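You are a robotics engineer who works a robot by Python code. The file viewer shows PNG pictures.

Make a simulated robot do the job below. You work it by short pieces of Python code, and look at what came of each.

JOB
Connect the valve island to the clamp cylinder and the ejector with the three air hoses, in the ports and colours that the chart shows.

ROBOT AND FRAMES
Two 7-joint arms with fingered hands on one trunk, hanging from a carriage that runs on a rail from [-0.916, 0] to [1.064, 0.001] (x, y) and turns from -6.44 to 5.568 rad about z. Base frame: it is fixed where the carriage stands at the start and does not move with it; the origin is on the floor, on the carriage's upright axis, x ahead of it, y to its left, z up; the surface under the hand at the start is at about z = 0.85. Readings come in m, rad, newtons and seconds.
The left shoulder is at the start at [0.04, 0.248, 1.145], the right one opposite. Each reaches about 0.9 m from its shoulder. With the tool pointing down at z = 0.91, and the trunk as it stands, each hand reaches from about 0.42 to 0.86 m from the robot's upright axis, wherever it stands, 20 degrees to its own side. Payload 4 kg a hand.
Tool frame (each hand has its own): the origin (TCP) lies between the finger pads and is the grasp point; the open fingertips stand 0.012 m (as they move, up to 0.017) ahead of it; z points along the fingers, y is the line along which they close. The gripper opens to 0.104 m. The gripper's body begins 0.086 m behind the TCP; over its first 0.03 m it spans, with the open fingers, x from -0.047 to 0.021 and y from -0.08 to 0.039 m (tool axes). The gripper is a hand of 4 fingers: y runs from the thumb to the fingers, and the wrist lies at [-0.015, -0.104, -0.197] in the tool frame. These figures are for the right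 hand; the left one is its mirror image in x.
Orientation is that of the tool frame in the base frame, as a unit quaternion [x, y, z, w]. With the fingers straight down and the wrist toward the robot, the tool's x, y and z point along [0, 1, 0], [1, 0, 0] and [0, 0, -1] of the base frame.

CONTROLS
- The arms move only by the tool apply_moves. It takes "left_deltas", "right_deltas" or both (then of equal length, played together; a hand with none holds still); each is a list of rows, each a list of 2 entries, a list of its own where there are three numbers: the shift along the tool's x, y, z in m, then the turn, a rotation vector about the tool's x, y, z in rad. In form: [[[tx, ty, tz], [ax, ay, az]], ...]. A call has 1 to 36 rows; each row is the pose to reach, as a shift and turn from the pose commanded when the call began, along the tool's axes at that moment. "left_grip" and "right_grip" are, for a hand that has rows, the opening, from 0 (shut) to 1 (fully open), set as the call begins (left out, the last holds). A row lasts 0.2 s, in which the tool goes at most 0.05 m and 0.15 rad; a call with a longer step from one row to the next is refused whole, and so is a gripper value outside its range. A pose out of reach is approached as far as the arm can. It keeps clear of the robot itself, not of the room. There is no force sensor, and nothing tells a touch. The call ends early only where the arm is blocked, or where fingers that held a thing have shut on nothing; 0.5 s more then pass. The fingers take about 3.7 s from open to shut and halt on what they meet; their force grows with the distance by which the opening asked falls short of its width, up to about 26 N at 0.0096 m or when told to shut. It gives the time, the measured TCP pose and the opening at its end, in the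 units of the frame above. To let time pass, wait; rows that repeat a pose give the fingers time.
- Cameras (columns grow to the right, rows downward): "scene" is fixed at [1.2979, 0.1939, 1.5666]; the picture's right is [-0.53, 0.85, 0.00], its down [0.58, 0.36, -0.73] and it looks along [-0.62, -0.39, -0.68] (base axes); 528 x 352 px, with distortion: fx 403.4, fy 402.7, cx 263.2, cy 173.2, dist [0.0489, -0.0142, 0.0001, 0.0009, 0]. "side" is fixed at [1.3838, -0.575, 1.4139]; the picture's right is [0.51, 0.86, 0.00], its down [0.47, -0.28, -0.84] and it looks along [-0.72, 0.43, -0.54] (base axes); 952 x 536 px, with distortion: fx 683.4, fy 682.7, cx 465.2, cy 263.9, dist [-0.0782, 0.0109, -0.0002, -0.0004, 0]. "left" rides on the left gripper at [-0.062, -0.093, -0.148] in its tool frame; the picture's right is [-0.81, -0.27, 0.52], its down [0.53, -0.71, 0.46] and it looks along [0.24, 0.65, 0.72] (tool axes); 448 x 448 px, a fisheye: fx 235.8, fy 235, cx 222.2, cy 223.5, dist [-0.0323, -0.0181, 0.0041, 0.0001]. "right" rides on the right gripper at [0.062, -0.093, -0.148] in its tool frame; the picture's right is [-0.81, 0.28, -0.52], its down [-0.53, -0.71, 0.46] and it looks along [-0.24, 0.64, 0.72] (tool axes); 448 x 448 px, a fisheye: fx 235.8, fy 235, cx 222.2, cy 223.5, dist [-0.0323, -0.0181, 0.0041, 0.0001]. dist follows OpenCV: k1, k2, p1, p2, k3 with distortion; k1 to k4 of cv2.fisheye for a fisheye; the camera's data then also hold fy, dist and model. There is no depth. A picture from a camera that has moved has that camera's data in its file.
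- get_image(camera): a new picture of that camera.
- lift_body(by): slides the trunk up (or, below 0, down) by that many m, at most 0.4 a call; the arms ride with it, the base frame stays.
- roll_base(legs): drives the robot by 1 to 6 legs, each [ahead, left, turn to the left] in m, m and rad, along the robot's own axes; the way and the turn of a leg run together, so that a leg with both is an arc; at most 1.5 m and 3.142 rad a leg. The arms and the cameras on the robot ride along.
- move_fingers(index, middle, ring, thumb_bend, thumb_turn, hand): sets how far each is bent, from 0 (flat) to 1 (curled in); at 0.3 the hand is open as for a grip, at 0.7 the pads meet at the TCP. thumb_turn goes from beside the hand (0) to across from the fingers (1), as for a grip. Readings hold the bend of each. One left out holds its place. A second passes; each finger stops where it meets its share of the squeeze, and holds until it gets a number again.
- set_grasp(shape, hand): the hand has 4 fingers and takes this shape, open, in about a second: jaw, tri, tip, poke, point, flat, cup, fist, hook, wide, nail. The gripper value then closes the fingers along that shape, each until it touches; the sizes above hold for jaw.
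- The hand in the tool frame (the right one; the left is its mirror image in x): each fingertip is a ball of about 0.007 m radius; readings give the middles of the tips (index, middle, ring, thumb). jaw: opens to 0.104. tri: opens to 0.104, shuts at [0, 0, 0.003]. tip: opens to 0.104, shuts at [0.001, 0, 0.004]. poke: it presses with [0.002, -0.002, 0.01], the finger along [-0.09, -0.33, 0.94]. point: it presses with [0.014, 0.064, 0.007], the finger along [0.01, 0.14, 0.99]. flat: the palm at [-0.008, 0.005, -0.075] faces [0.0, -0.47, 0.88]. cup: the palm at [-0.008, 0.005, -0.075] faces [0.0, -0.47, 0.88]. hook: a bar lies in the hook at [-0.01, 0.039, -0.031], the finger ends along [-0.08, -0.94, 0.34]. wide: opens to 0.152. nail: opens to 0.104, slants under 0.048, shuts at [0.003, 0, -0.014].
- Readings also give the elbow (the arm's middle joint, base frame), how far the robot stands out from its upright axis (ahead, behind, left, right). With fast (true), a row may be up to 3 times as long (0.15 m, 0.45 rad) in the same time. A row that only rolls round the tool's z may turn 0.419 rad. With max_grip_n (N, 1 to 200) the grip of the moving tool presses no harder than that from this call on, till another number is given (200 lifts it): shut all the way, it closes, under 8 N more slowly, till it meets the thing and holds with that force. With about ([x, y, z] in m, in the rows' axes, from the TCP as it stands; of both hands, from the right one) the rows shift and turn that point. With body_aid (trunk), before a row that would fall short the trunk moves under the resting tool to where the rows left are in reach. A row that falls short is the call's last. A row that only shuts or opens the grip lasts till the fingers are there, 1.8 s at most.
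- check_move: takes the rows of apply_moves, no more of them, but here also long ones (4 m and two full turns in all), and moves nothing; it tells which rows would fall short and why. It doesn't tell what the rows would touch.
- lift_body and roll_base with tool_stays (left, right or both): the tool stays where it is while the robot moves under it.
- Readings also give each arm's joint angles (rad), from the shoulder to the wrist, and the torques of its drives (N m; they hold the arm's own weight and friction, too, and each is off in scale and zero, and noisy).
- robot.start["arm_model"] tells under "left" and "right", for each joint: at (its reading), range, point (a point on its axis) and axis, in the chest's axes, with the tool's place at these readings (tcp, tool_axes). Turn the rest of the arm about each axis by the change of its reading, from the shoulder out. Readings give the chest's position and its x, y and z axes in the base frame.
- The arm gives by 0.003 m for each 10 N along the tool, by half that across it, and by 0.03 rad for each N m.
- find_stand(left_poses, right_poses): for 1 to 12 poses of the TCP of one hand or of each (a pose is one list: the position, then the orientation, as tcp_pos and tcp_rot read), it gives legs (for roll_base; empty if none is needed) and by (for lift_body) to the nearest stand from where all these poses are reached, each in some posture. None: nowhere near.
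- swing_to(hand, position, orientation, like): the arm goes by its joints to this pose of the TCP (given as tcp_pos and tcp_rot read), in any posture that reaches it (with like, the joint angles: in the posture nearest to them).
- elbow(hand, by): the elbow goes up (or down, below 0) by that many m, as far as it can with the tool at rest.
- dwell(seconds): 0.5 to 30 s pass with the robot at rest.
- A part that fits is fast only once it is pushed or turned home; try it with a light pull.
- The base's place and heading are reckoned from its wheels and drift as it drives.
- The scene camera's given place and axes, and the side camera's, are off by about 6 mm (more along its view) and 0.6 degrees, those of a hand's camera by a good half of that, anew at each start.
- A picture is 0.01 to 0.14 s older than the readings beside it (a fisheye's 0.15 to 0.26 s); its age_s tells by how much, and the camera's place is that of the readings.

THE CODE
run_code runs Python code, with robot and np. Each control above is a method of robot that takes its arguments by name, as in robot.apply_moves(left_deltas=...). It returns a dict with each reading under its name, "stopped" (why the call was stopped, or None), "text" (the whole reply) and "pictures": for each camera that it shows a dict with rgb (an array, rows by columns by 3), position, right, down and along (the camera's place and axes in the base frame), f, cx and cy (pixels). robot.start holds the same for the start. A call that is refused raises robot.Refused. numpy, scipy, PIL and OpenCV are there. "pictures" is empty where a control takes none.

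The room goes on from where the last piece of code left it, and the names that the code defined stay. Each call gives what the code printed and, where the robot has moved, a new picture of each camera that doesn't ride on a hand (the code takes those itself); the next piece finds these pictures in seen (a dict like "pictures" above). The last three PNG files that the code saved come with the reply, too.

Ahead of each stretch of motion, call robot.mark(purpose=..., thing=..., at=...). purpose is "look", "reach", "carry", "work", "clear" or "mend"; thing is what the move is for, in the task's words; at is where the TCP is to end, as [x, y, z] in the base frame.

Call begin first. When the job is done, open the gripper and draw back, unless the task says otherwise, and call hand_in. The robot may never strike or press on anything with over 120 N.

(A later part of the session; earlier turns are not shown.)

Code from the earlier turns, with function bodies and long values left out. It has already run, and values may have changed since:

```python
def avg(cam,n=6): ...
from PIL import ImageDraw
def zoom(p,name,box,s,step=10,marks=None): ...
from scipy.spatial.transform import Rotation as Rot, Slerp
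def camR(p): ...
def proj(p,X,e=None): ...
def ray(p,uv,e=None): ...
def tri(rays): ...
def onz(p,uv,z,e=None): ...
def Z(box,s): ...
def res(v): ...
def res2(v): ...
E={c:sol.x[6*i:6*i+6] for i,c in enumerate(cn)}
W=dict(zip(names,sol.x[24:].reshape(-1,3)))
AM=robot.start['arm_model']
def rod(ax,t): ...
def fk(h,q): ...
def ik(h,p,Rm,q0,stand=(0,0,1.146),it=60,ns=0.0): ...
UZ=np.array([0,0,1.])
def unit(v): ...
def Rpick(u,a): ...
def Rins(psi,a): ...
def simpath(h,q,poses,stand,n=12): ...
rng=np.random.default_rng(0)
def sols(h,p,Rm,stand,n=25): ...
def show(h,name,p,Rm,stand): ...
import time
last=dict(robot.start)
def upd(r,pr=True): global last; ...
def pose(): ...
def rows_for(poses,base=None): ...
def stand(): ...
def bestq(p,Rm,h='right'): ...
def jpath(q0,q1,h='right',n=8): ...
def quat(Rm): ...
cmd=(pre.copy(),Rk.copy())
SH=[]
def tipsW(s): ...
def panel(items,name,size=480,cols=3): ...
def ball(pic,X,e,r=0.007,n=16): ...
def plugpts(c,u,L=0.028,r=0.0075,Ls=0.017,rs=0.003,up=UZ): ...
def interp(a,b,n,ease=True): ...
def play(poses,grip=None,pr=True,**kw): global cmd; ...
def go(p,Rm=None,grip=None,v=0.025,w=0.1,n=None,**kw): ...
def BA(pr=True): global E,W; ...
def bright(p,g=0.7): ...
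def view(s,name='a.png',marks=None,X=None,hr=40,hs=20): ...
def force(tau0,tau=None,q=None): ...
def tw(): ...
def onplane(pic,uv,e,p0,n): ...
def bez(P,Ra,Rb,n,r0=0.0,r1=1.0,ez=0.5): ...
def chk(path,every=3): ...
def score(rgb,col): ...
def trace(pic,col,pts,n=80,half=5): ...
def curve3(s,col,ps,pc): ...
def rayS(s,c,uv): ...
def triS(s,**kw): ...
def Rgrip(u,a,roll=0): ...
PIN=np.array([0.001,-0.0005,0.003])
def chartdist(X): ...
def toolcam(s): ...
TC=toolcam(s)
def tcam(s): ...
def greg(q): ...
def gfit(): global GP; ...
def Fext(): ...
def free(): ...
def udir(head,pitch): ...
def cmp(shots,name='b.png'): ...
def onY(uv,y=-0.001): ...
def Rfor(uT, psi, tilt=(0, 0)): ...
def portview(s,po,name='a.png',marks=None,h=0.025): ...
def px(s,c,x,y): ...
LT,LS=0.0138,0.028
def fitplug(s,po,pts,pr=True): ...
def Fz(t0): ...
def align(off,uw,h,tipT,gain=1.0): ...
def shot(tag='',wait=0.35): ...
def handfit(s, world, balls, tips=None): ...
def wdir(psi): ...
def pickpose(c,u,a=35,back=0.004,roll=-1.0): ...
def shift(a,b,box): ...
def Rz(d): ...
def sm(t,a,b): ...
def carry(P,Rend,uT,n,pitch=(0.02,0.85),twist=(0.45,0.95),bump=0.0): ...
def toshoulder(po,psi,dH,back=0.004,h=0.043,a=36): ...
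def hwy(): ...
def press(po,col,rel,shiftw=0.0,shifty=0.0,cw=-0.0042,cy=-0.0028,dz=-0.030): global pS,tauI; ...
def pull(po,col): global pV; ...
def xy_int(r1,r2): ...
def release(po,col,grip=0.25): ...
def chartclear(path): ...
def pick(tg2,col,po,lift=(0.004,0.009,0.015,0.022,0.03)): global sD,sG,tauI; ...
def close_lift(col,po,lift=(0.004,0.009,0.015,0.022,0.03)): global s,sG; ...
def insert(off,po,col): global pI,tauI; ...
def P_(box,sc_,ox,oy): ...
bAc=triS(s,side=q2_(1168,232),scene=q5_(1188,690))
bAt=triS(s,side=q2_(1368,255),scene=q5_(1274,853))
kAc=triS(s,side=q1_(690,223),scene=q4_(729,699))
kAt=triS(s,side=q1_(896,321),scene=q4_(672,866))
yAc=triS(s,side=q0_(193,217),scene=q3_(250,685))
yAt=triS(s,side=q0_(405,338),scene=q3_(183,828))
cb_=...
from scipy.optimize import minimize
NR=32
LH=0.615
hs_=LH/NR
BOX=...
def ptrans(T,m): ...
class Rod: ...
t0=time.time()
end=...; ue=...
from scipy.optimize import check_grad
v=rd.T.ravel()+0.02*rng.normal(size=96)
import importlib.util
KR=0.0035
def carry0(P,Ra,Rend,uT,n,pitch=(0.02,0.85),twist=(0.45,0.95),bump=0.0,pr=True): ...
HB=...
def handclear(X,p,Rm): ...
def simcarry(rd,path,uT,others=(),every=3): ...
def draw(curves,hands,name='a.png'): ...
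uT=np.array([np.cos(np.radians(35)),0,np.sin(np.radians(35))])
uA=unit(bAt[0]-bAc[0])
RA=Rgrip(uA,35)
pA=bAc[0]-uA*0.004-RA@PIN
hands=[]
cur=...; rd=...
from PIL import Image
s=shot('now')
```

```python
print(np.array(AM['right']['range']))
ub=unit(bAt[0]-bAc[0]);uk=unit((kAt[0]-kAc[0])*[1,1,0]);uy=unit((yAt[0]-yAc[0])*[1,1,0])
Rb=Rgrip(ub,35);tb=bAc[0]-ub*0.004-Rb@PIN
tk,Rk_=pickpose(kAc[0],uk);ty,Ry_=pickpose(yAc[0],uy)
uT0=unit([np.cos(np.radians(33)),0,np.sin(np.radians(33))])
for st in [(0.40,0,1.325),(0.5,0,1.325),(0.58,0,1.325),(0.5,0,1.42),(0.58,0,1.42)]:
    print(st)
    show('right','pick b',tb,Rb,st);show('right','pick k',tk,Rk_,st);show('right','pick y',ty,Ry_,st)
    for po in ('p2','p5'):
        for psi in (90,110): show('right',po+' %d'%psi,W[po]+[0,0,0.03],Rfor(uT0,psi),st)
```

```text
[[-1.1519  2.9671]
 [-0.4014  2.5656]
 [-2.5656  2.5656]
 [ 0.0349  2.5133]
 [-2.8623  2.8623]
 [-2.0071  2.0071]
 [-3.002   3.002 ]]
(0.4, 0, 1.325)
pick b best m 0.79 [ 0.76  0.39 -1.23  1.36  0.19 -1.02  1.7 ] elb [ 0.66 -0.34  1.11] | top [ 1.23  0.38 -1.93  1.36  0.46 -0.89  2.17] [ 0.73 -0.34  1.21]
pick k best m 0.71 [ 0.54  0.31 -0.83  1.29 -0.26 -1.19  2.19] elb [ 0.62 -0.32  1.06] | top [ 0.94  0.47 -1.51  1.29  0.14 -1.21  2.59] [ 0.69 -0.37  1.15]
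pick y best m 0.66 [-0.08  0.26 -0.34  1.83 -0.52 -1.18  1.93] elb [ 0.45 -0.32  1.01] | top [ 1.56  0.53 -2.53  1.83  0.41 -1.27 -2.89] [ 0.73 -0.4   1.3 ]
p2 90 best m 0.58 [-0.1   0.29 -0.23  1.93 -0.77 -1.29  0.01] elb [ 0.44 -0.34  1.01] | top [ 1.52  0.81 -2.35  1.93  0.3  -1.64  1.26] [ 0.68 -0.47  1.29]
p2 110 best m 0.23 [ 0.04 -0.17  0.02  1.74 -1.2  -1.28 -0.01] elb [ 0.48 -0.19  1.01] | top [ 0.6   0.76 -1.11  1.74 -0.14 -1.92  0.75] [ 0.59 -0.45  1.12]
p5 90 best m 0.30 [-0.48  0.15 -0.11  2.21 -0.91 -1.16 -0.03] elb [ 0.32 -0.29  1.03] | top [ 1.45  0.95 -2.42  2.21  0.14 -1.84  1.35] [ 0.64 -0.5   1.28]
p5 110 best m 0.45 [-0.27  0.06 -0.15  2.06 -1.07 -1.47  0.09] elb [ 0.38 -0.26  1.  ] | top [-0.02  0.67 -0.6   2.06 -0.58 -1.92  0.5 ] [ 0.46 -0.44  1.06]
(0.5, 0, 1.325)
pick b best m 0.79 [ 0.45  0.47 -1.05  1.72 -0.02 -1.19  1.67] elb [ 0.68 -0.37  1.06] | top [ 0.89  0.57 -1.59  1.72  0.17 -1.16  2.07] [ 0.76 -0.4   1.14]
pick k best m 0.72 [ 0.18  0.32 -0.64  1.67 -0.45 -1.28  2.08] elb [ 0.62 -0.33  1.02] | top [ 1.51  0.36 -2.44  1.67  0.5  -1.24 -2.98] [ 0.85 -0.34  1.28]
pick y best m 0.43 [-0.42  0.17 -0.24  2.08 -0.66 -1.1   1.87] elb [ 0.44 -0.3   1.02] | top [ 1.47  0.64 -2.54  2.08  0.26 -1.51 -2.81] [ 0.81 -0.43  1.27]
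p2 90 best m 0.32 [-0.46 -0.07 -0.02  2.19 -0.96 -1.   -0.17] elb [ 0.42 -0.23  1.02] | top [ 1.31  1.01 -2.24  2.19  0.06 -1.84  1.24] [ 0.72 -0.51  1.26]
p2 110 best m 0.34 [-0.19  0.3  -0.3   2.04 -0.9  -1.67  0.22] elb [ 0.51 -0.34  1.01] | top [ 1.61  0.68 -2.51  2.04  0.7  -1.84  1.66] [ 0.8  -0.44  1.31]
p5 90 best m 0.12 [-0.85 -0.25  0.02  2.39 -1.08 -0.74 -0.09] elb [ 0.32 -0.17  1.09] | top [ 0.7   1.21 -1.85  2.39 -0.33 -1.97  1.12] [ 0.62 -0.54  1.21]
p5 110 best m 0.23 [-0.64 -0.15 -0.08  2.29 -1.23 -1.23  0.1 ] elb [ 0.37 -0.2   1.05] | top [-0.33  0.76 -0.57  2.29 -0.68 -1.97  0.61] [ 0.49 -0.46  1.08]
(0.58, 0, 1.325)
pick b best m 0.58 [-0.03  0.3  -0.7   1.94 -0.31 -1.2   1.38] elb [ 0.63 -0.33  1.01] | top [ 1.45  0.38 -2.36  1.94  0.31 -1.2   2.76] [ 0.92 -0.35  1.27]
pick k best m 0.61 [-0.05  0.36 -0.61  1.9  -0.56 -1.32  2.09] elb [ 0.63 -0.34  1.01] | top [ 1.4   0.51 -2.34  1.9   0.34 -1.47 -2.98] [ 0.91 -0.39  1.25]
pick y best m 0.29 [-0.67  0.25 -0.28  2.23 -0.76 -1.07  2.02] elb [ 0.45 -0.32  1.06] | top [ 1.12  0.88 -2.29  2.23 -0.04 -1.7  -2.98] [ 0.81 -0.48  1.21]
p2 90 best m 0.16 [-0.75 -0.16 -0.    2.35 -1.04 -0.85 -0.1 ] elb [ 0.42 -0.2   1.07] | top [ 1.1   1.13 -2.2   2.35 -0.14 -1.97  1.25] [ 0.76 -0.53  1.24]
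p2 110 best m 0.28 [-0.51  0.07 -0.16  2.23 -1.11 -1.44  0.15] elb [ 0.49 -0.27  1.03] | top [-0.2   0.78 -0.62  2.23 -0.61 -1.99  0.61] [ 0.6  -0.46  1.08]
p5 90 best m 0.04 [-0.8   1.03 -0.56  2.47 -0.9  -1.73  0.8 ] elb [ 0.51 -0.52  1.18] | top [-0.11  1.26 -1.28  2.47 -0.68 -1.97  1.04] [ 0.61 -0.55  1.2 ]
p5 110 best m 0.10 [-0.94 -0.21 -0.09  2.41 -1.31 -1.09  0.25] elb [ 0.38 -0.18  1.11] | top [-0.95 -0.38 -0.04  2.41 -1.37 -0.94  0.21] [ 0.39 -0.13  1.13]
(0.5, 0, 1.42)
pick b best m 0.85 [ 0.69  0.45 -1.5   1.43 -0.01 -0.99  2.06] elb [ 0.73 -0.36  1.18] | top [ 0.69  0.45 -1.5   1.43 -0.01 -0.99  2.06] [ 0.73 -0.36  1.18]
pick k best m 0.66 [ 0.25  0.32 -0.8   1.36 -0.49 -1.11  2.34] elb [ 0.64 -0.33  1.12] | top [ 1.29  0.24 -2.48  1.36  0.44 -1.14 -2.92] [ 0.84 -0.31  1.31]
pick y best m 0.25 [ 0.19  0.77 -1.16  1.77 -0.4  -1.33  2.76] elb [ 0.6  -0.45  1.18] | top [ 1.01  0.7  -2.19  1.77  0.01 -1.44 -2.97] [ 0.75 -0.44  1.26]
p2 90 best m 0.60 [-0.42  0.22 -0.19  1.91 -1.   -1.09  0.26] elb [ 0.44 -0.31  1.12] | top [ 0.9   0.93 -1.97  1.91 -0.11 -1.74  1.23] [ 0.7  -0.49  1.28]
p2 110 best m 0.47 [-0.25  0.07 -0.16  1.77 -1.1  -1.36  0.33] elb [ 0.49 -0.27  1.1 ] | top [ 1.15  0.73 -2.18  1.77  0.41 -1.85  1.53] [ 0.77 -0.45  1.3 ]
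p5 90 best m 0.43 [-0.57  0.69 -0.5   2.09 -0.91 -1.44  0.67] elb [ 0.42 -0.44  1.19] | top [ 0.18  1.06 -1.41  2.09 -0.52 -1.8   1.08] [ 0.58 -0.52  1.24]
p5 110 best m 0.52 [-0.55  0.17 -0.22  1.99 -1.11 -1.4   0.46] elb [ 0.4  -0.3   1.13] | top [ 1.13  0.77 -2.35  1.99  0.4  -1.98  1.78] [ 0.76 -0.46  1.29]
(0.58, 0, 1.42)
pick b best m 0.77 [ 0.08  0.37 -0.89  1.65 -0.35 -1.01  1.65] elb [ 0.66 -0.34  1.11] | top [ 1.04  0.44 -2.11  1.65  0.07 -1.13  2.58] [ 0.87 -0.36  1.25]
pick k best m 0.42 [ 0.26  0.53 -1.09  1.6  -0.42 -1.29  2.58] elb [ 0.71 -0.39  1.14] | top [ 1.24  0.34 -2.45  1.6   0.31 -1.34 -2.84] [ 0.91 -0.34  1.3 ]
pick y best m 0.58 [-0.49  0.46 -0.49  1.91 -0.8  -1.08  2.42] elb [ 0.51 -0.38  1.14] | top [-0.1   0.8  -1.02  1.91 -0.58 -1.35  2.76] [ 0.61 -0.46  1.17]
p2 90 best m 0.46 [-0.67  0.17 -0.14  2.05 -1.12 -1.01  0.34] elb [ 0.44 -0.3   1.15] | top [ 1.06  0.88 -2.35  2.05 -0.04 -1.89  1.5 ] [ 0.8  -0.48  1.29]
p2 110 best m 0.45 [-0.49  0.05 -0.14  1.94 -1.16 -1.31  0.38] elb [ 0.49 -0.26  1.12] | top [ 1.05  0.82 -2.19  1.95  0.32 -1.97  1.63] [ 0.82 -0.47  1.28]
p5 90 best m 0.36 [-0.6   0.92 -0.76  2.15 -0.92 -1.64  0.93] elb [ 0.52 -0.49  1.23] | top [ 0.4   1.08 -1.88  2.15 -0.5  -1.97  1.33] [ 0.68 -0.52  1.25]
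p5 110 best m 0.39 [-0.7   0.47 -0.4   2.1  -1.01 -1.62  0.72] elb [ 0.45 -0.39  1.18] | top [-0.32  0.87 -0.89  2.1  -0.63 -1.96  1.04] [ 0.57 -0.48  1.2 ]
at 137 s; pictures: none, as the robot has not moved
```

```python
q0=np.array(last['right_joint angles'])
for st in [(0.42,0,1.445),(0.46,0,1.445),(0.5,0,1.47)]:
    print(st)
    pst=np.array([0.39,-0.31,0.955])+[st[0],0,st[2]-1.325]
    seq=[(pst,cmd[1]),(pst,cmd[1]),(tb,Rb),(W['p2']+[0,0,0.03],Rfor(uT0,100)),(tk,Rk_),(W['p5']+[0,0,0.03],Rfor(uT0,100)),(ty,Ry_),(W['p4']+[0,0,0.03],Rfor(uT0,100))]
    simpath('right',q0,seq,st)
print(last['left_tcp_pos'],last['left_elbow'],last['chest position'],{k:v for k,v in last.items() if 'base' in k or 'stand' in k})
```

```text
(0.42, 0, 1.445)
[-0.74  0.18  0.18  2.39  0.52 -0.56 -1.4 ] err 0.000 marg 0.12 elb [ 0.27 -0.31  1.19] wr [ 0.62 -0.32  1.2 ]
[ 0.26 -0.26 -0.07  1.01 -0.49 -0.61  0.91] err 0.000 marg 0.11 elb [ 0.57 -0.16  1.15] wr [ 0.89 -0.09  1.03]
[ 0.01  0.37 -0.47  1.55 -0.81 -1.39  0.48] err 0.000 marg 0.21 elb [ 0.49 -0.35  1.14] wr [ 0.8  -0.22  1.05]
[ 0.35 -0.06 -0.3   0.89 -0.84 -0.77  2.14] err 0.000 marg 0.34 elb [ 0.6  -0.22  1.15] wr [ 0.91 -0.13  1.01]
[-0.24  0.54 -0.54  1.82 -0.81 -1.51  0.61] err 0.000 marg 0.39 elb [ 0.42 -0.4   1.16] wr [ 0.7  -0.22  1.05]
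[-0.14  0.06 -0.2   1.49 -0.79 -0.82  2.03] err 0.000 marg 0.46 elb [ 0.45 -0.26  1.12] wr [ 0.77 -0.2   1.01]
[-0.17  0.47 -0.5   1.74 -0.81 -1.46  0.55] err 0.000 marg 0.51 elb [ 0.44 -0.38  1.15] wr [ 0.73 -0.22  1.05]
(0.46, 0, 1.445)
[-0.74  0.18  0.18  2.39  0.52 -0.56 -1.4 ] err 0.000 marg 0.12 elb [ 0.31 -0.31  1.19] wr [ 0.66 -0.32  1.2 ]
[ 0.11 -0.25 -0.12  1.19 -0.48 -0.65  0.89] err 0.000 marg 0.11 elb [ 0.57 -0.16  1.14] wr [ 0.89 -0.09  1.03]
[-0.11  0.38 -0.44  1.66 -0.84 -1.4   0.49] err 0.000 marg 0.23 elb [ 0.49 -0.36  1.14] wr [ 0.8  -0.22  1.05]
[ 0.2  -0.05 -0.29  1.1  -0.84 -0.8   2.09] err 0.000 marg 0.36 elb [ 0.59 -0.22  1.13] wr [ 0.91 -0.13  1.01]
[-0.37  0.55 -0.51  1.9  -0.86 -1.51  0.64] err 0.000 marg 0.41 elb [ 0.42 -0.4   1.17] wr [ 0.7  -0.22  1.05]
[-0.25  0.07 -0.2   1.59 -0.81 -0.82  2.05] err 0.000 marg 0.47 elb [ 0.45 -0.26  1.12] wr [ 0.77 -0.2   1.01]
[-0.29  0.48 -0.48  1.83 -0.86 -1.47  0.58] err 0.000 marg 0.52 elb [ 0.44 -0.39  1.16] wr [ 0.73 -0.22  1.05]
(0.5, 0, 1.47)
[-0.74  0.18  0.18  2.39  0.52 -0.56 -1.4 ] err 0.000 marg 0.12 elb [ 0.35 -0.31  1.21] wr [ 0.7  -0.32  1.22]
[ 0.01 -0.28 -0.09  1.23 -0.53 -0.58  0.89] err 0.000 marg 0.08 elb [ 0.57 -0.16  1.16] wr [ 0.89 -0.09  1.03]
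[-0.22  0.37 -0.42  1.67 -0.92 -1.36  0.55] err 0.000 marg 0.21 elb [ 0.5  -0.35  1.16] wr [ 0.8  -0.22  1.05]
[ 0.1  -0.04 -0.29  1.15 -0.9  -0.78  2.15] err 0.000 marg 0.36 elb [ 0.6  -0.23  1.15] wr [ 0.91 -0.13  1.01]
[-0.46  0.54 -0.52  1.87 -0.93 -1.48  0.74] err 0.000 marg 0.41 elb [ 0.44 -0.4   1.2 ] wr [ 0.7  -0.22  1.05]
[-0.34  0.09 -0.22  1.58 -0.89 -0.78  2.18] err 0.000 marg 0.49 elb [ 0.46 -0.27  1.15] wr [ 0.77 -0.2   1.01]
[-0.38  0.48 -0.49  1.82 -0.92 -1.45  0.67] err 0.000 marg 0.54 elb [ 0.46 -0.39  1.19] wr [ 0.73 -0.22  1.05]
[0.6388, 0.0174, 1.2758] [0.3552, 0.2304, 1.2409] [0.0011, 0.0009, 1.3247] {'stands out': [0.715, 0.192, 0.317, 0.451]}
at 137 s; pictures: none, as the robot has not moved
```

```python
p1,w=release('air','yellow')
pe=np.array([0.385,-0.325,0.955])
robot.mark(purpose='clear',thing='yellow plug in the ejector port AIR',at=(pe+[0,0,0.12]).round(3).tolist())
path=bez([p1,p1-w*0.05,pe+[-0.012,-0.02,-0.012],pe],cmd[1],Rz(-8)@cmd[1],6)
assert chk(path,2)
play(path)
upd(robot.lift_body(by=0.12));cmd=pose();print(last['chest position'],last['left_tcp_pos'])
s=shot('lifted')
panel([(bright(s['side'],0.8),proj(s['side'],W[p]+[0,0,0.02],E['side'])[0],24) for p in ('air','open','close')],'a.png')
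```

```text
max step 0.018111693875541447 0.029088820866572187
[ 0.386 -0.367  0.936] cam [ 0.204 -0.349  0.966] wr [ 0.198 -0.366  1.056]
[ 0.378 -0.342  0.945] cam [ 0.197 -0.313  0.976] wr [ 0.19  -0.33   1.066]
[ 0.385 -0.325  0.955] cam [ 0.206 -0.289  0.985] wr [ 0.198 -0.305  1.075]
every row is in reach
t 139.1 stopped None pos [0.3871, -0.327, 0.9585] open 0.0258 bend [0.59, 0.93, 0.95, 0.6, 1.0]
 tips [[0.0002, 0.0195, 0.0043], [-0.0094, -0.0045, -0.0471], [-0.0256, -0.0066, -0.0541], [-0.0002, -0.0211, 0.0029]] 
 q [-0.724, 0.052, 0.19, 2.414, 0.354, -0.579, -1.311] elb [-0.1534, -0.2705, 1.0618] tau [-1.07, 1.65, 0.74, 7.85, 0.05, 0.99, 0.05]
 err [ 0.0021 -0.002   0.0035] [ 0.0003 -0.0027  0.0019] chest [0.0009, 0.0009, 1.3249]
t 141.1 stopped None pos [0.3873, -0.3257, 1.0773] open 0.0258 bend [0.59, 0.93, 0.95, 0.6, 1.0]
 tips [[0.0002, 0.0195, 0.0043], [-0.0094, -0.0045, -0.0471], [-0.0256, -0.0066, -0.0541], [-0.0002, -0.0211, 0.0029]] 
 q [-0.724, 0.054, 0.188, 2.414, 0.356, -0.579, -1.309] elb [-0.1509, -0.2714, 1.1821] tau [-1.58, 1.12, 1.42, 8.52, 0.13, 0.82, 0.13]
[0.0006, 0.0, 1.4436] [0.6381, 0.0168, 1.3936]
panel 0 box (221, 184) scale 10
panel 1 box (248, 225) scale 10
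panel 2 box (267, 253) scale 10
at 141 s; pictures: scene, side, a.png
```

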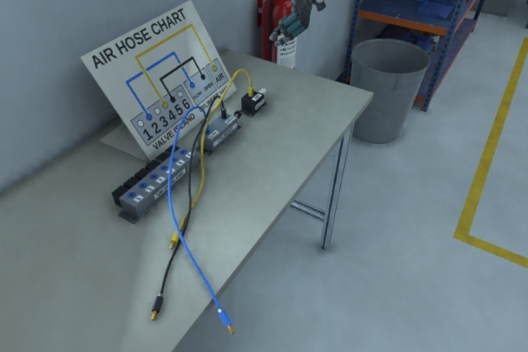

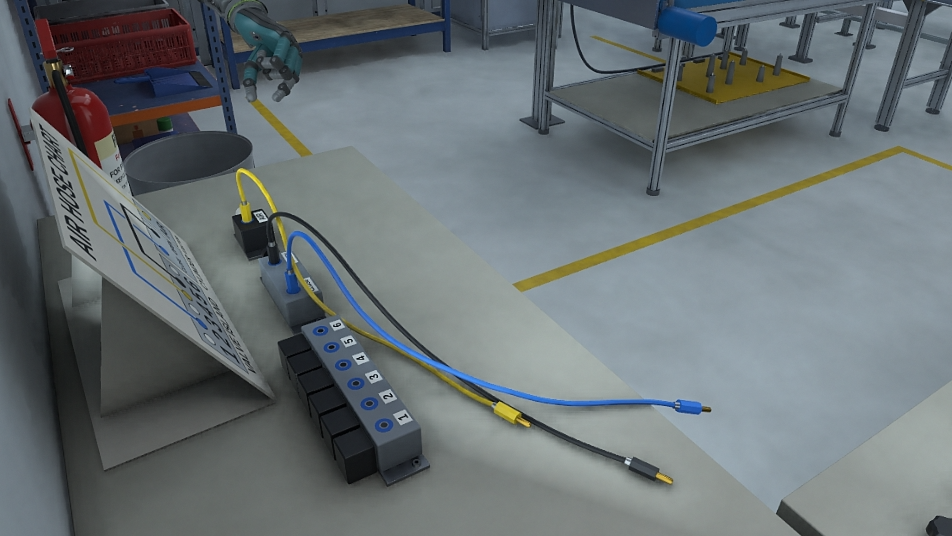

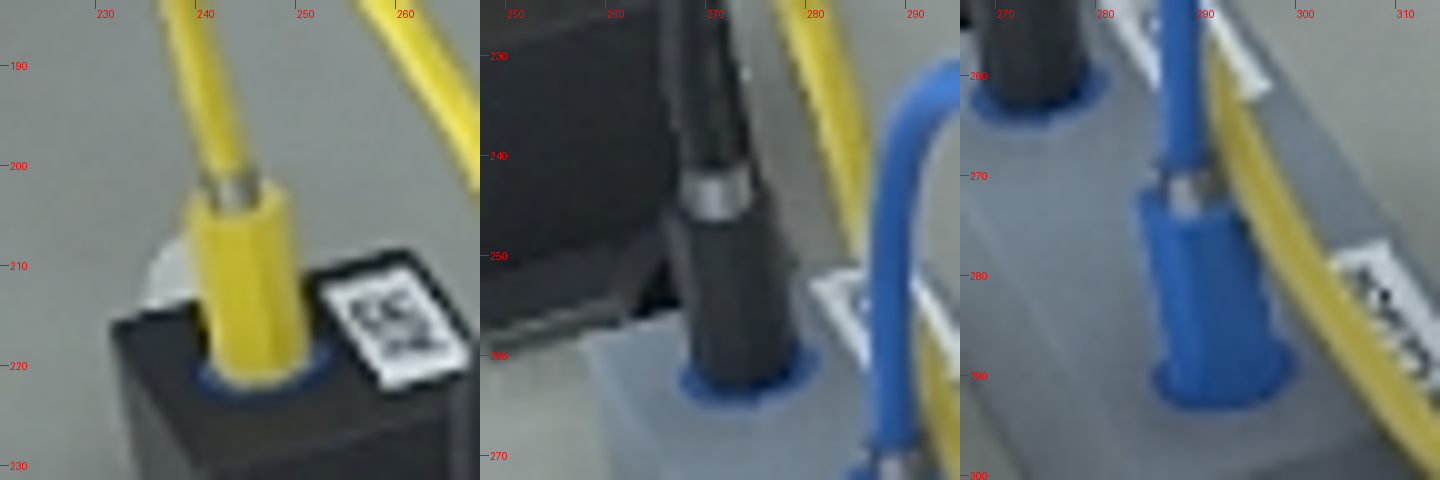

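```python
robot.mark(purpose='reach',thing='free plug of the blue hose',at=tb.round(3).tolist())
r=upd(robot.roll_base(legs=[[0.44,0,0]]));print(r['text'][:1500]);cmd=pose()
s=shot('rolled')
it=[]
for X in (bAc[0],kAc[0],yAc[0]):
    it.append((bright(s['side'],0.8),proj(s['side'],X,E['side'])[0],30,proj(s['side'],X,E['side'])))
for X in (bAc[0],kAc[0],yAc[0]):
    it.append((bright(s['scene'],0.8),proj(s['scene'],X,E['scene'])[0],20,proj(s['scene'],X,E['scene'])))
panel(it,'a.png')
Image.fromarray(s['right']['rgb']).resize((896,896),Image.LANCZOS).save('c.png')
```

```text
t 144.0 stopped None pos [0.82, -0.3276, 1.0784] open 0.0258 bend [0.59, 0.93, 0.95, 0.6, 1.0]
 tips [[0.0002, 0.0195, 0.0043], [-0.0094, -0.0045, -0.0471], [-0.0256, -0.0066, -0.0541], [-0.0002, -0.0211, 0.0029]] 
 q [-0.724, 0.054, 0.19, 2.416, 0.356, -0.581, -1.309] elb [0.286, -0.2686, 1.1812] tau [-1.22, 1.41, 0.86, 8.2, 0.12, 0.91, 0.04]
clock: 144.0
left_tcp_pos: [1.074, 0.0136, 1.3943]
left_tcp_rot: [0.709, 0.705, 0.0, 0.0]
left_opening: 0.1039
left_shape: jaw
left_bend: [0.3, 0.3, 0.3, 0.3, 0.97]
left_fingertips: [[-0.006, 0.0581, 0.0024], [0.0107, 0.0595, 0.0043], [0.0288, 0.0601, 0.0001], [0.0003, -0.0593, 0.0023]]
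left_joint angles: [1.243, 0.007, -0.634, 1.389, 0.36, -1.868, 0.653]
left_joint torques: [20.68, 0.59, 3.27, 3.35, -0.2, 1.08, 0.14]
left_elbow: [0.7932, 0.2293, 1.3621]
right_tcp_pos: [0.82, -0.3276, 1.0784]
right_tcp_rot: [0.341, 0.822, -0.137, 0.434]
right_opening: 0.0258
right_shape: tip
right_bend: [0.59, 0.93, 0.95, 0.6, 1.0]
right_fingertips: [[0.0002, 0.0195, 0.0043], [-0.0094, -0.0045, -0.0471], [-0.0256, -0.0066, -0.0541], [-0.0002, -0.0211, 0.0029]]
right_joint angles: [-0.724, 0.054, 0.19, 2.416, 0.356, -0.581, -1.309]
right_joint torques: [-1.22, 1.41, 0.86, 8.2, 0.12, 0.91, 0.04]
right_elbow: [0.286, -0.2686, 1.1812]
trunk travel left (down, up): [-0.566, 0.197]
robot x, y, heading: [0.4349, 0.0003, -0.011]
stands out: [0.714, 0.22, 0.316, 0.354]
chest position: [0.436, -0.0, 1.4433]
chest axes: [[1.0, -0.0064, 0.0001], [0.0064, 1.0, -0.0001], [-0.0001, 0.0001, 1.0]]
panel 0 box (658, 376) scale 8
panel 1 box (614, 438) scale 8
panel 2 box (477, 383) scale 8
panel 3 box (204, 298) scale 12
panel 4 box (137, 284) scale 12
panel 5 box (155, 217) scale 12
at 144 s; pictures: scene, side, a.png, c.png
```

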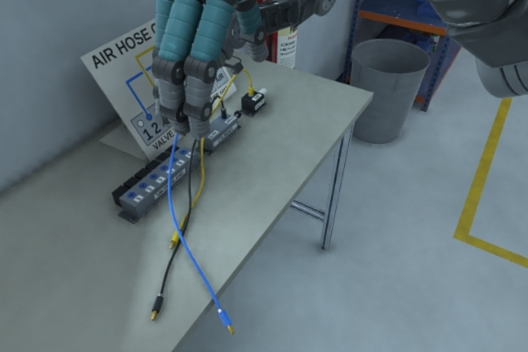

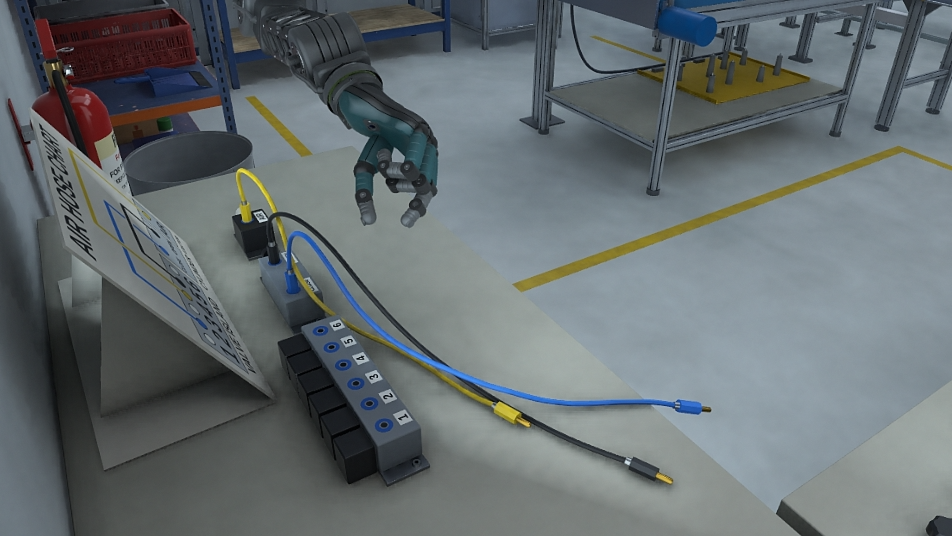

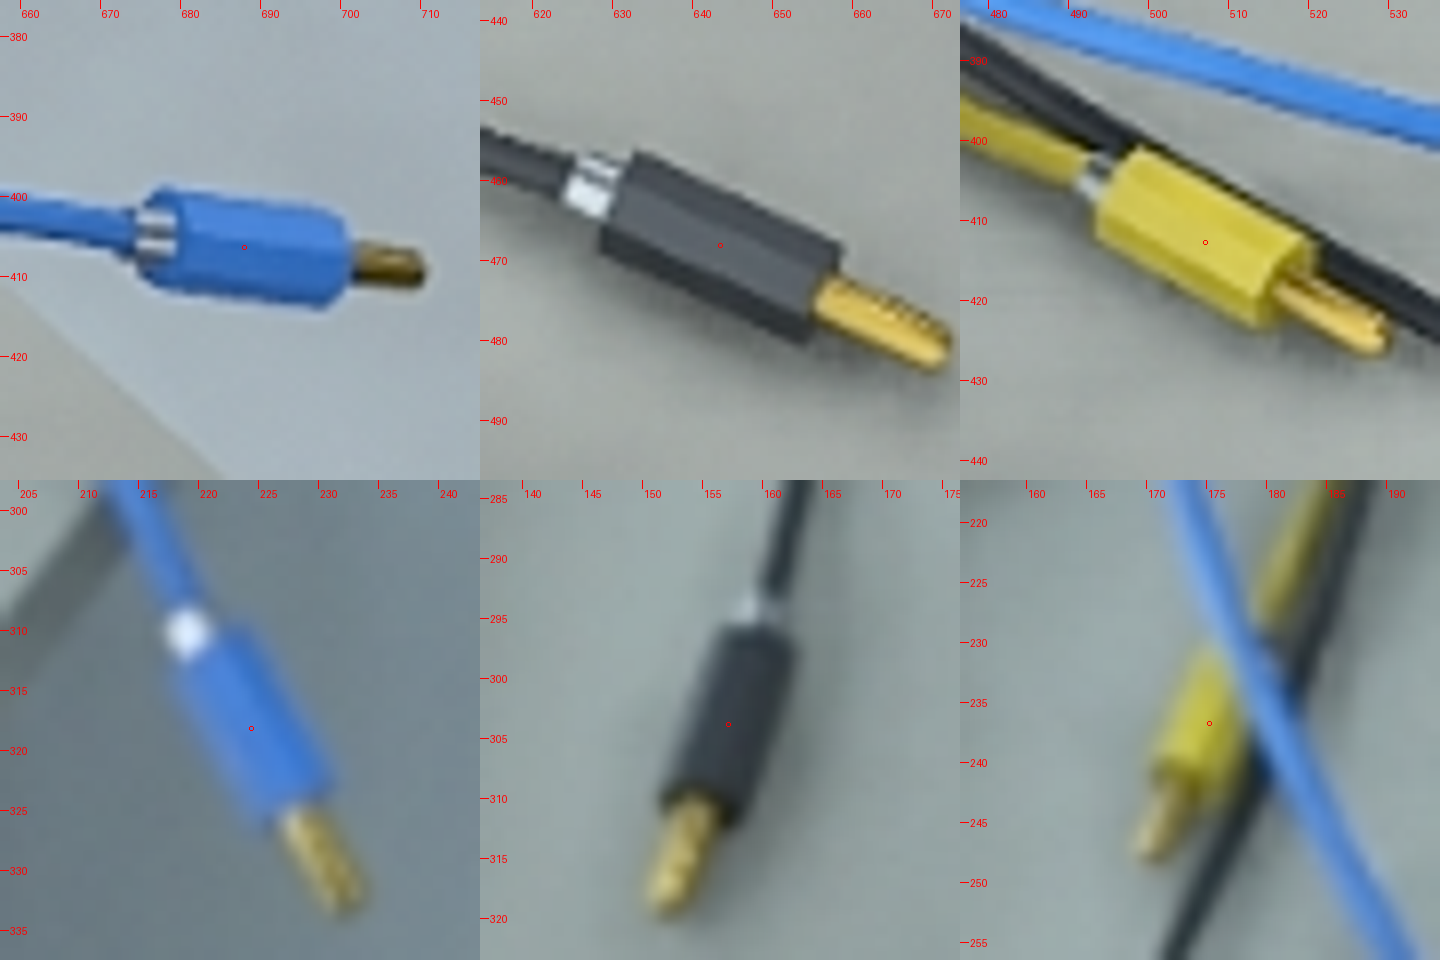

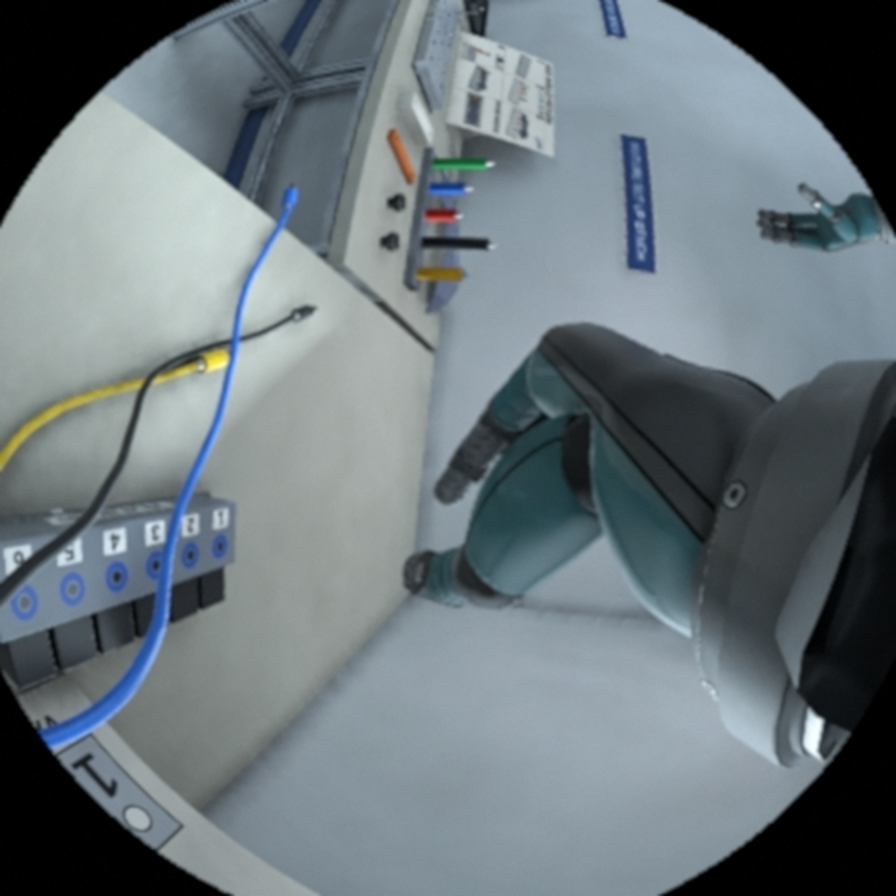

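```python
PW=np.array([W['p%d'%i] for i in range(1,7)])
m=proj(s['right'],PW,E['right']);T=tipsW(s)[[0,3]]
pl=np.array([bAc[0],kAc[0],yAc[0]]);m2=proj(s['right'],pl,E['right'])
panel([(bright(s['right'],0.8),m[1],30,m),(bright(s['right'],0.8),m[4],30,m),(bright(s['side'],0.7),proj(s['side'],T.mean(0),E['side'])[0],40,proj(s['side'],T,E['side']))]+[(bright(s['right'],0.8),x,20,m2) for x in m2],'a.png')
```

```text
panel 0 box (65, 247) scale 8
panel 1 box (6, 264) scale 8
panel 2 box (346, 179) scale 6
panel 3 box (125, 77) scale 12
panel 4 box (131, 135) scale 12
panel 5 box (86, 159) scale 12
at 144 s; pictures: a.png
```

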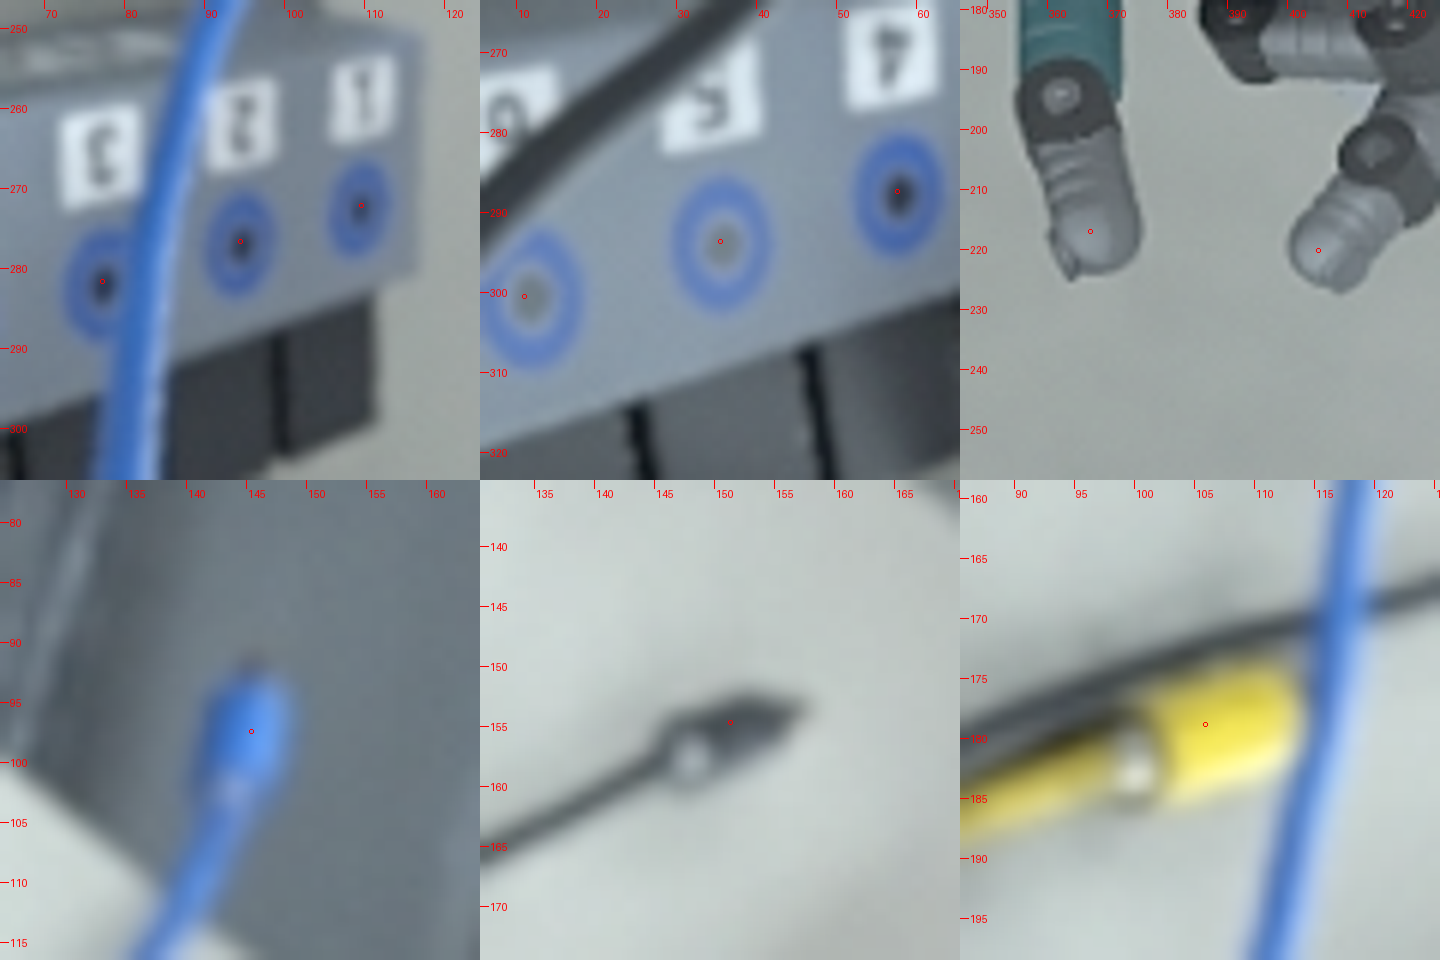

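```python
nb=unit(UZ-(UZ@ub)*ub);Rb=Rgrip(ub,35,-1.0);tb=bAc[0]-ub*0.004-Rb@PIN
ang=Rot.from_matrix(cmd[1].T@Rb).magnitude();print(ang)
pe=tb+nb*0.022
path=bez([cmd[0],cmd[0]+[0.08,0.10,-0.01],pe+[-0.02,-0.02,0.12],pe],cmd[1],Rb,22,0,0.95,ez=0.4)
robot.mark(purpose='reach',thing='free plug of the blue hose',at=tb.round(3).tolist())
if chk(path,3):
    play(path,grip=0.25)
    s=shot('preB');view(s,'a.png',marks=np.r_[[bAc[0],bAt[0]],tipsW(s)[[0,3]]],X=bAc[0]+nb*0.011,hr=40,hs=30)
```

```text
1.6913427090849031
max step 0.025278773322256913 0.09922964342232828
[ 0.845 -0.296  1.073] cam [ 0.671 -0.246  1.115] wr [ 0.664 -0.274  1.202]
[ 0.878 -0.251  1.061] cam [ 0.715 -0.186  1.12 ] wr [ 0.707 -0.229  1.201]
[ 0.918 -0.197  1.037] cam [ 0.77  -0.122  1.12 ] wr [ 0.757 -0.18   1.191]
[ 0.957 -0.143  1.002] cam [ 0.828 -0.066  1.111] wr [ 0.808 -0.135  1.168]
[ 0.99  -0.098  0.96 ] cam [ 0.88  -0.028  1.092] wr [ 0.849 -0.104  1.134]
[ 1.011 -0.07   0.917] cam [ 0.918 -0.011  1.067] wr [ 0.877 -0.089  1.095]
[ 1.022 -0.056  0.879] cam [ 0.939 -0.008  1.038] wr [ 0.891 -0.085  1.058]
every row is in reach
t 148.7 stopped None pos [1.026, -0.0533, 0.8689] open 0.0258 bend [0.59, 0.93, 0.95, 0.6, 1.0]
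 tips [[0.0002, 0.0195, 0.0043], [-0.0094, -0.0045, -0.0471], [-0.0256, -0.0066, -0.0541], [-0.0002, -0.0211, 0.0029]] 
 q [0.258, -0.035, -0.459, 1.148, -0.349, -0.764, 1.197] elb [0.584, -0.2219, 1.1382] tau [12.34, -3.38, 0.49, 7.54, -0.32, 0.68, 0.0]
 err [ 0.0017  0.0003 -0.0001] [ 0.0025  0.0047 -0.0014] chest [0.4364, 0.0001, 1.4435]
panel 0 box (173, 232) scale 6
panel 1 box (662, 370) scale 8
panel 2 box (195, 287) scale 8
at 149 s; pictures: scene, side, a.png
```

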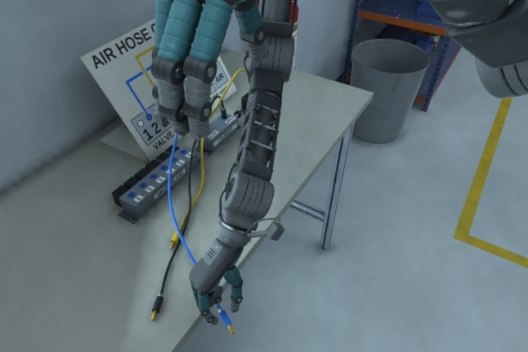

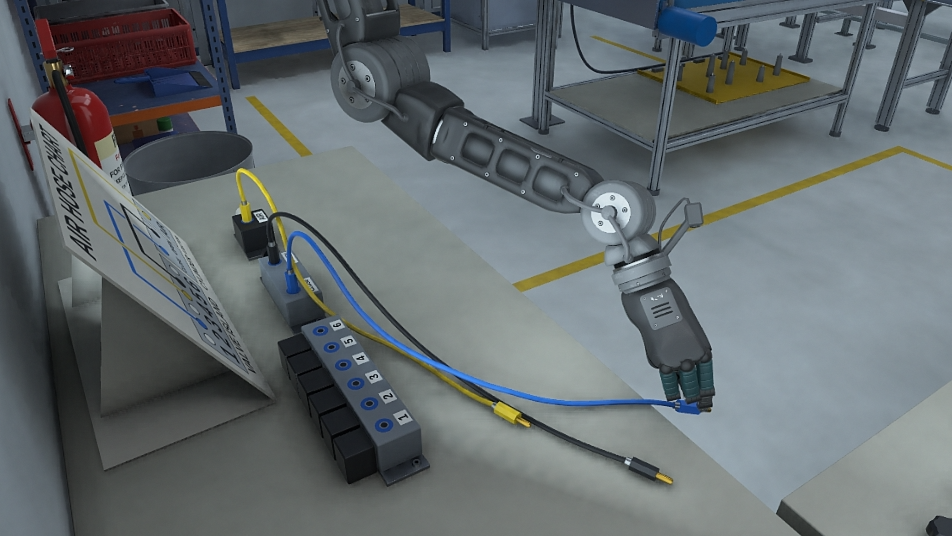

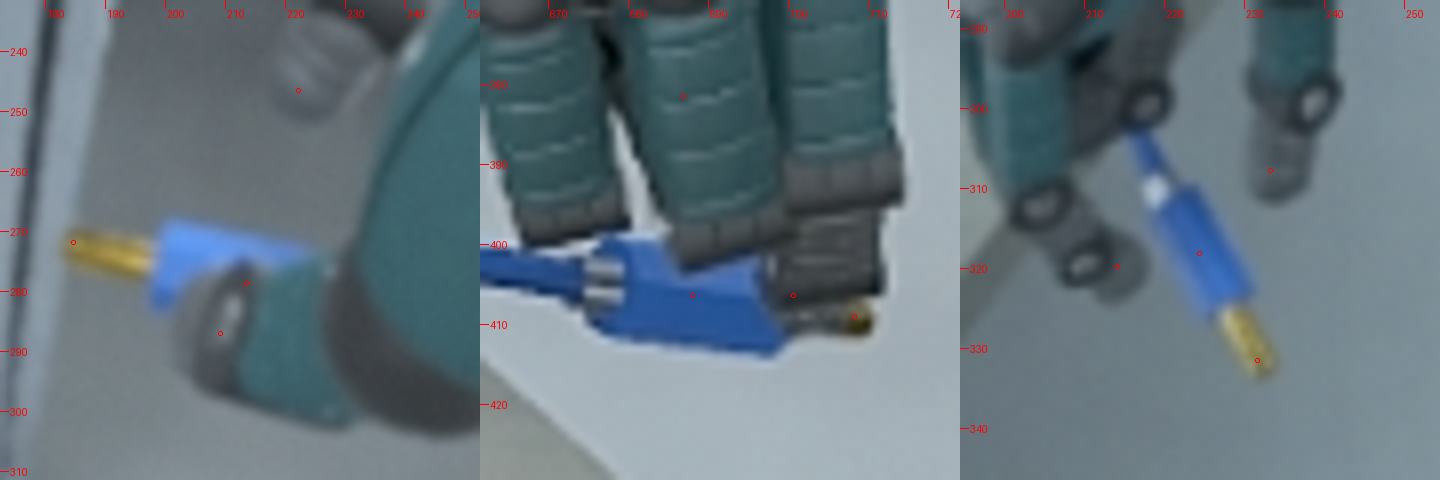

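```python
s['bx']=dict(right=(173,232,6,0,0),side=(662,370,8,480,0),scene=(195,287,8,960,0))
print(np.linalg.norm(bAt[0]-bAc[0]))
d=handfit(s,[(bAc[0]+ub*(0.014+LT),px(s,'right',83,249)),(bAc[0]+ub*0.014,px(s,'right',166,264))],[('scene',3,px(s,'scene',1277,176)),('scene',0,px(s,'scene',1114,273))])
print('in plug axes (along, tool y, up)',d@ub,d@Rb[:,1],d@nb)
# where the plug would show in the hand camera at the grasp
for k,l in (('tip',0.031),('front',0.014)): print(k,proj(TC,Rb.T@(bAc[0]+ub*l-tb),E['right']))
tags=[(i,x['tag']) for i,x in enumerate(SH) if x['tag'] in('down','grip','lift')];print(tags)
cmp([SH[i] for i,t in tags[-6:]],'a.png')
```

```text
0.027513881399742476
hand offset mm [2.8 1.4 0.4] +- [0.4 0.4 0.9] [-0.  -0.8  0.3  0.6 -1.5 -0.1  1.1 -0.2  0.7  0.4  0.1]
in plug axes (along, tool y, up) 0.002281414477444138 0.0019658222379383247 0.001041861948657946
tip [[176.923  254.9817]]
front [[195.4036 259.3118]]
[(49, 'down'), (50, 'grip'), (51, 'lift')]
panel 0 box (163, 222) scale 6
panel 1 box (163, 222) scale 6
panel 2 box (163, 222) scale 6
at 149 s; pictures: a.png
```

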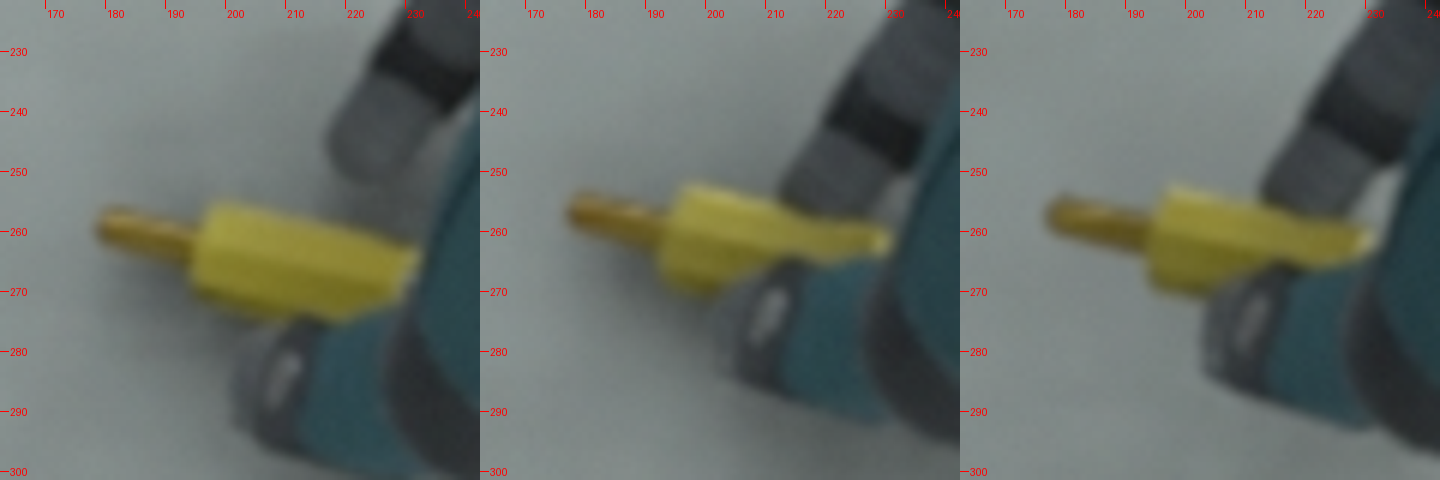

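```python
tb2=tb-d-nb*0.0007
go(tb2,n=5);sD=shot('down',0.2);s=sD
view(s,'a.png',marks=np.r_[[bAc[0],bAt[0]],tipsW(s)[[0,3]]],X=bAc[0],hr=40,hs=24)
```

```text
t 150.0 stopped None pos [1.0198, -0.0616, 0.8447] open 0.0258 bend [0.59, 0.93, 0.95, 0.6, 1.0]
 tips [[0.0002, 0.0195, 0.0043], [-0.0094, -0.0045, -0.0471], [-0.0256, -0.0066, -0.0541], [-0.0002, -0.0211, 0.0029]] 
 q [0.298, 0.037, -0.585, 1.079, -0.321, -0.724, 1.335] elb [0.5966, -0.2438, 1.1429] tau [13.01, -4.11, 1.02, 7.57, -0.3, 0.57, 0.0]
 err [ 0.0008 -0.0011 -0.0019] [-0.0002  0.0052 -0.0016] chest [0.4364, 0.0001, 1.4436]
panel 0 box (170, 221) scale 6
panel 1 box (664, 382) scale 10
panel 2 box (200, 294) scale 10
at 150 s; pictures: scene, side, a.png
```

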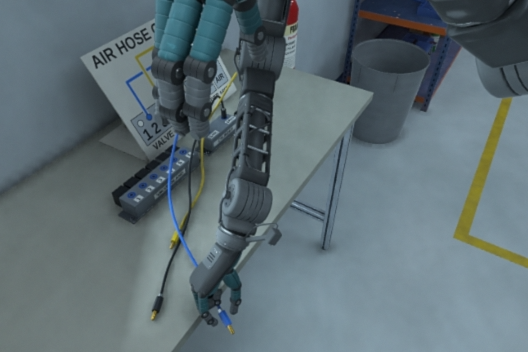

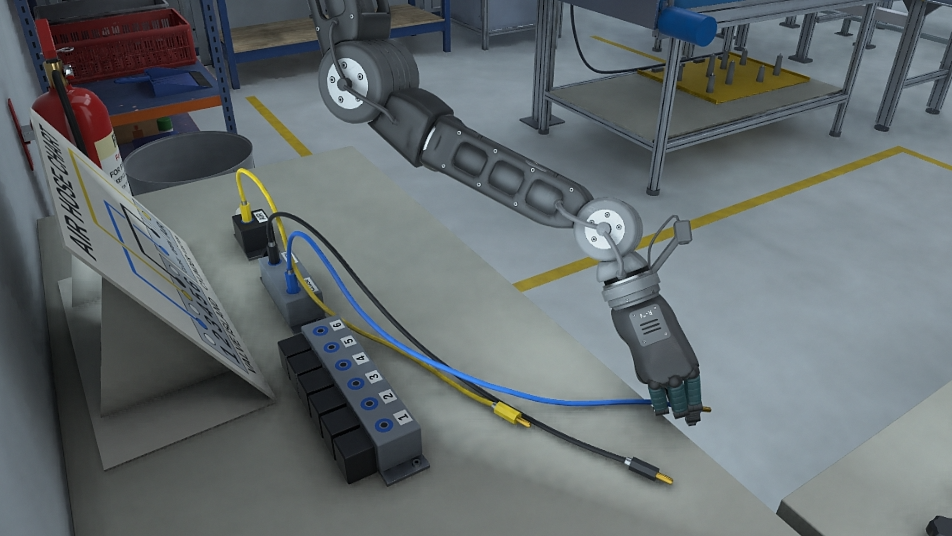

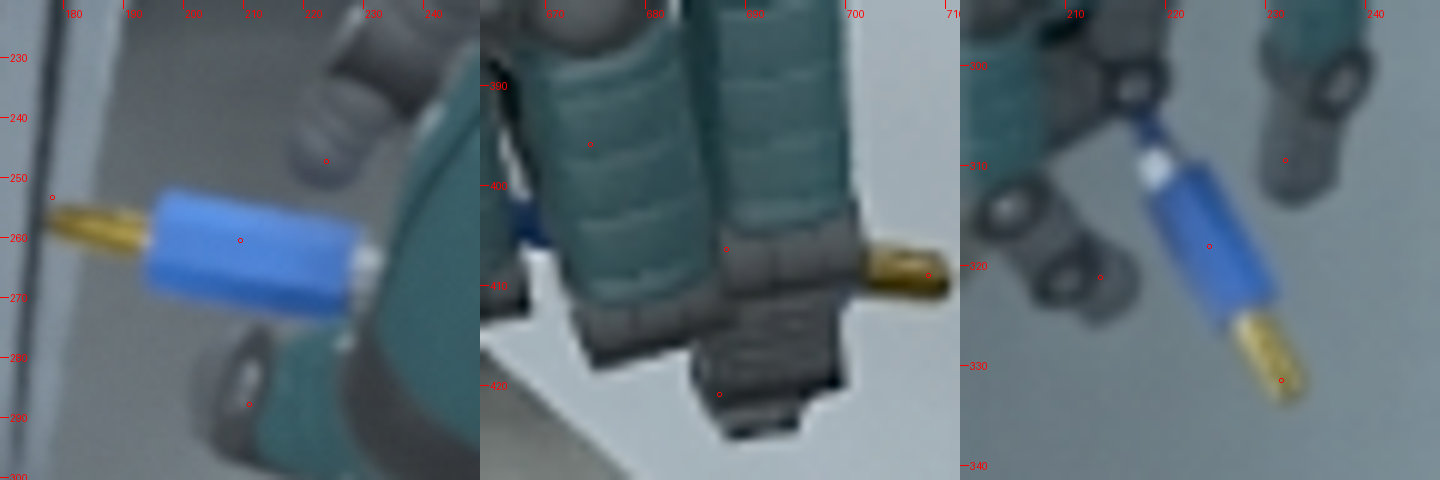

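```python
ok=close_lift('blue','p2');print(ok)
```

```text
t 151.5 stopped None pos [1.0205, -0.0626, 0.845] open 0.0094 bend [0.67, 0.97, 0.99, 0.65, 1.0]
 tips [[0.0005, 0.0097, 0.0046], [-0.0079, -0.0029, -0.0531], [-0.0255, -0.0063, -0.0618], [0.0001, -0.0136, 0.0034]] 
 q [0.298, 0.037, -0.583, 1.08, -0.321, -0.726, 1.333] elb [0.5966, -0.2438, 1.1429] tau [12.7, -3.06, 1.12, 7.4, -0.3, 0.58, 0.02]
 err [ 0.0015 -0.0021 -0.0016] [-0.0002  0.0052 -0.0016] chest [0.4364, 0.0001, 1.4436]
t 153.0 stopped None pos [1.0202, -0.0613, 0.8766] open 0.0088 bend [0.68, 1.0, 1.0, 0.65, 1.0]
 tips [[0.0012, 0.0086, 0.0039], [-0.0095, -0.002, -0.0576], [-0.0248, -0.005, -0.0655], [-0.0001, -0.0131, 0.0011]] 
 q [0.302, 0.103, -0.648, 1.216, -0.25, -0.831, 1.342] elb [0.5937, -0.2646, 1.1441] tau [13.32, -3.28, 2.41, 7.42, -0.28, 0.45, -0.06]
 err [ 0.0012 -0.0008 -0.    ] [-0.0002  0.0052 -0.0016] chest [0.4363, 0.0001, 1.4431]
panel 0 box (163, 222) scale 6
panel 1 box (163, 222) scale 6
panel 2 box (163, 222) scale 6
panel 0 box (179, 224) scale 6
panel 1 box (666, 367) scale 12
panel 2 box (203, 286) scale 12
True
at 153 s; pictures: scene, side, a.png, b.png
```

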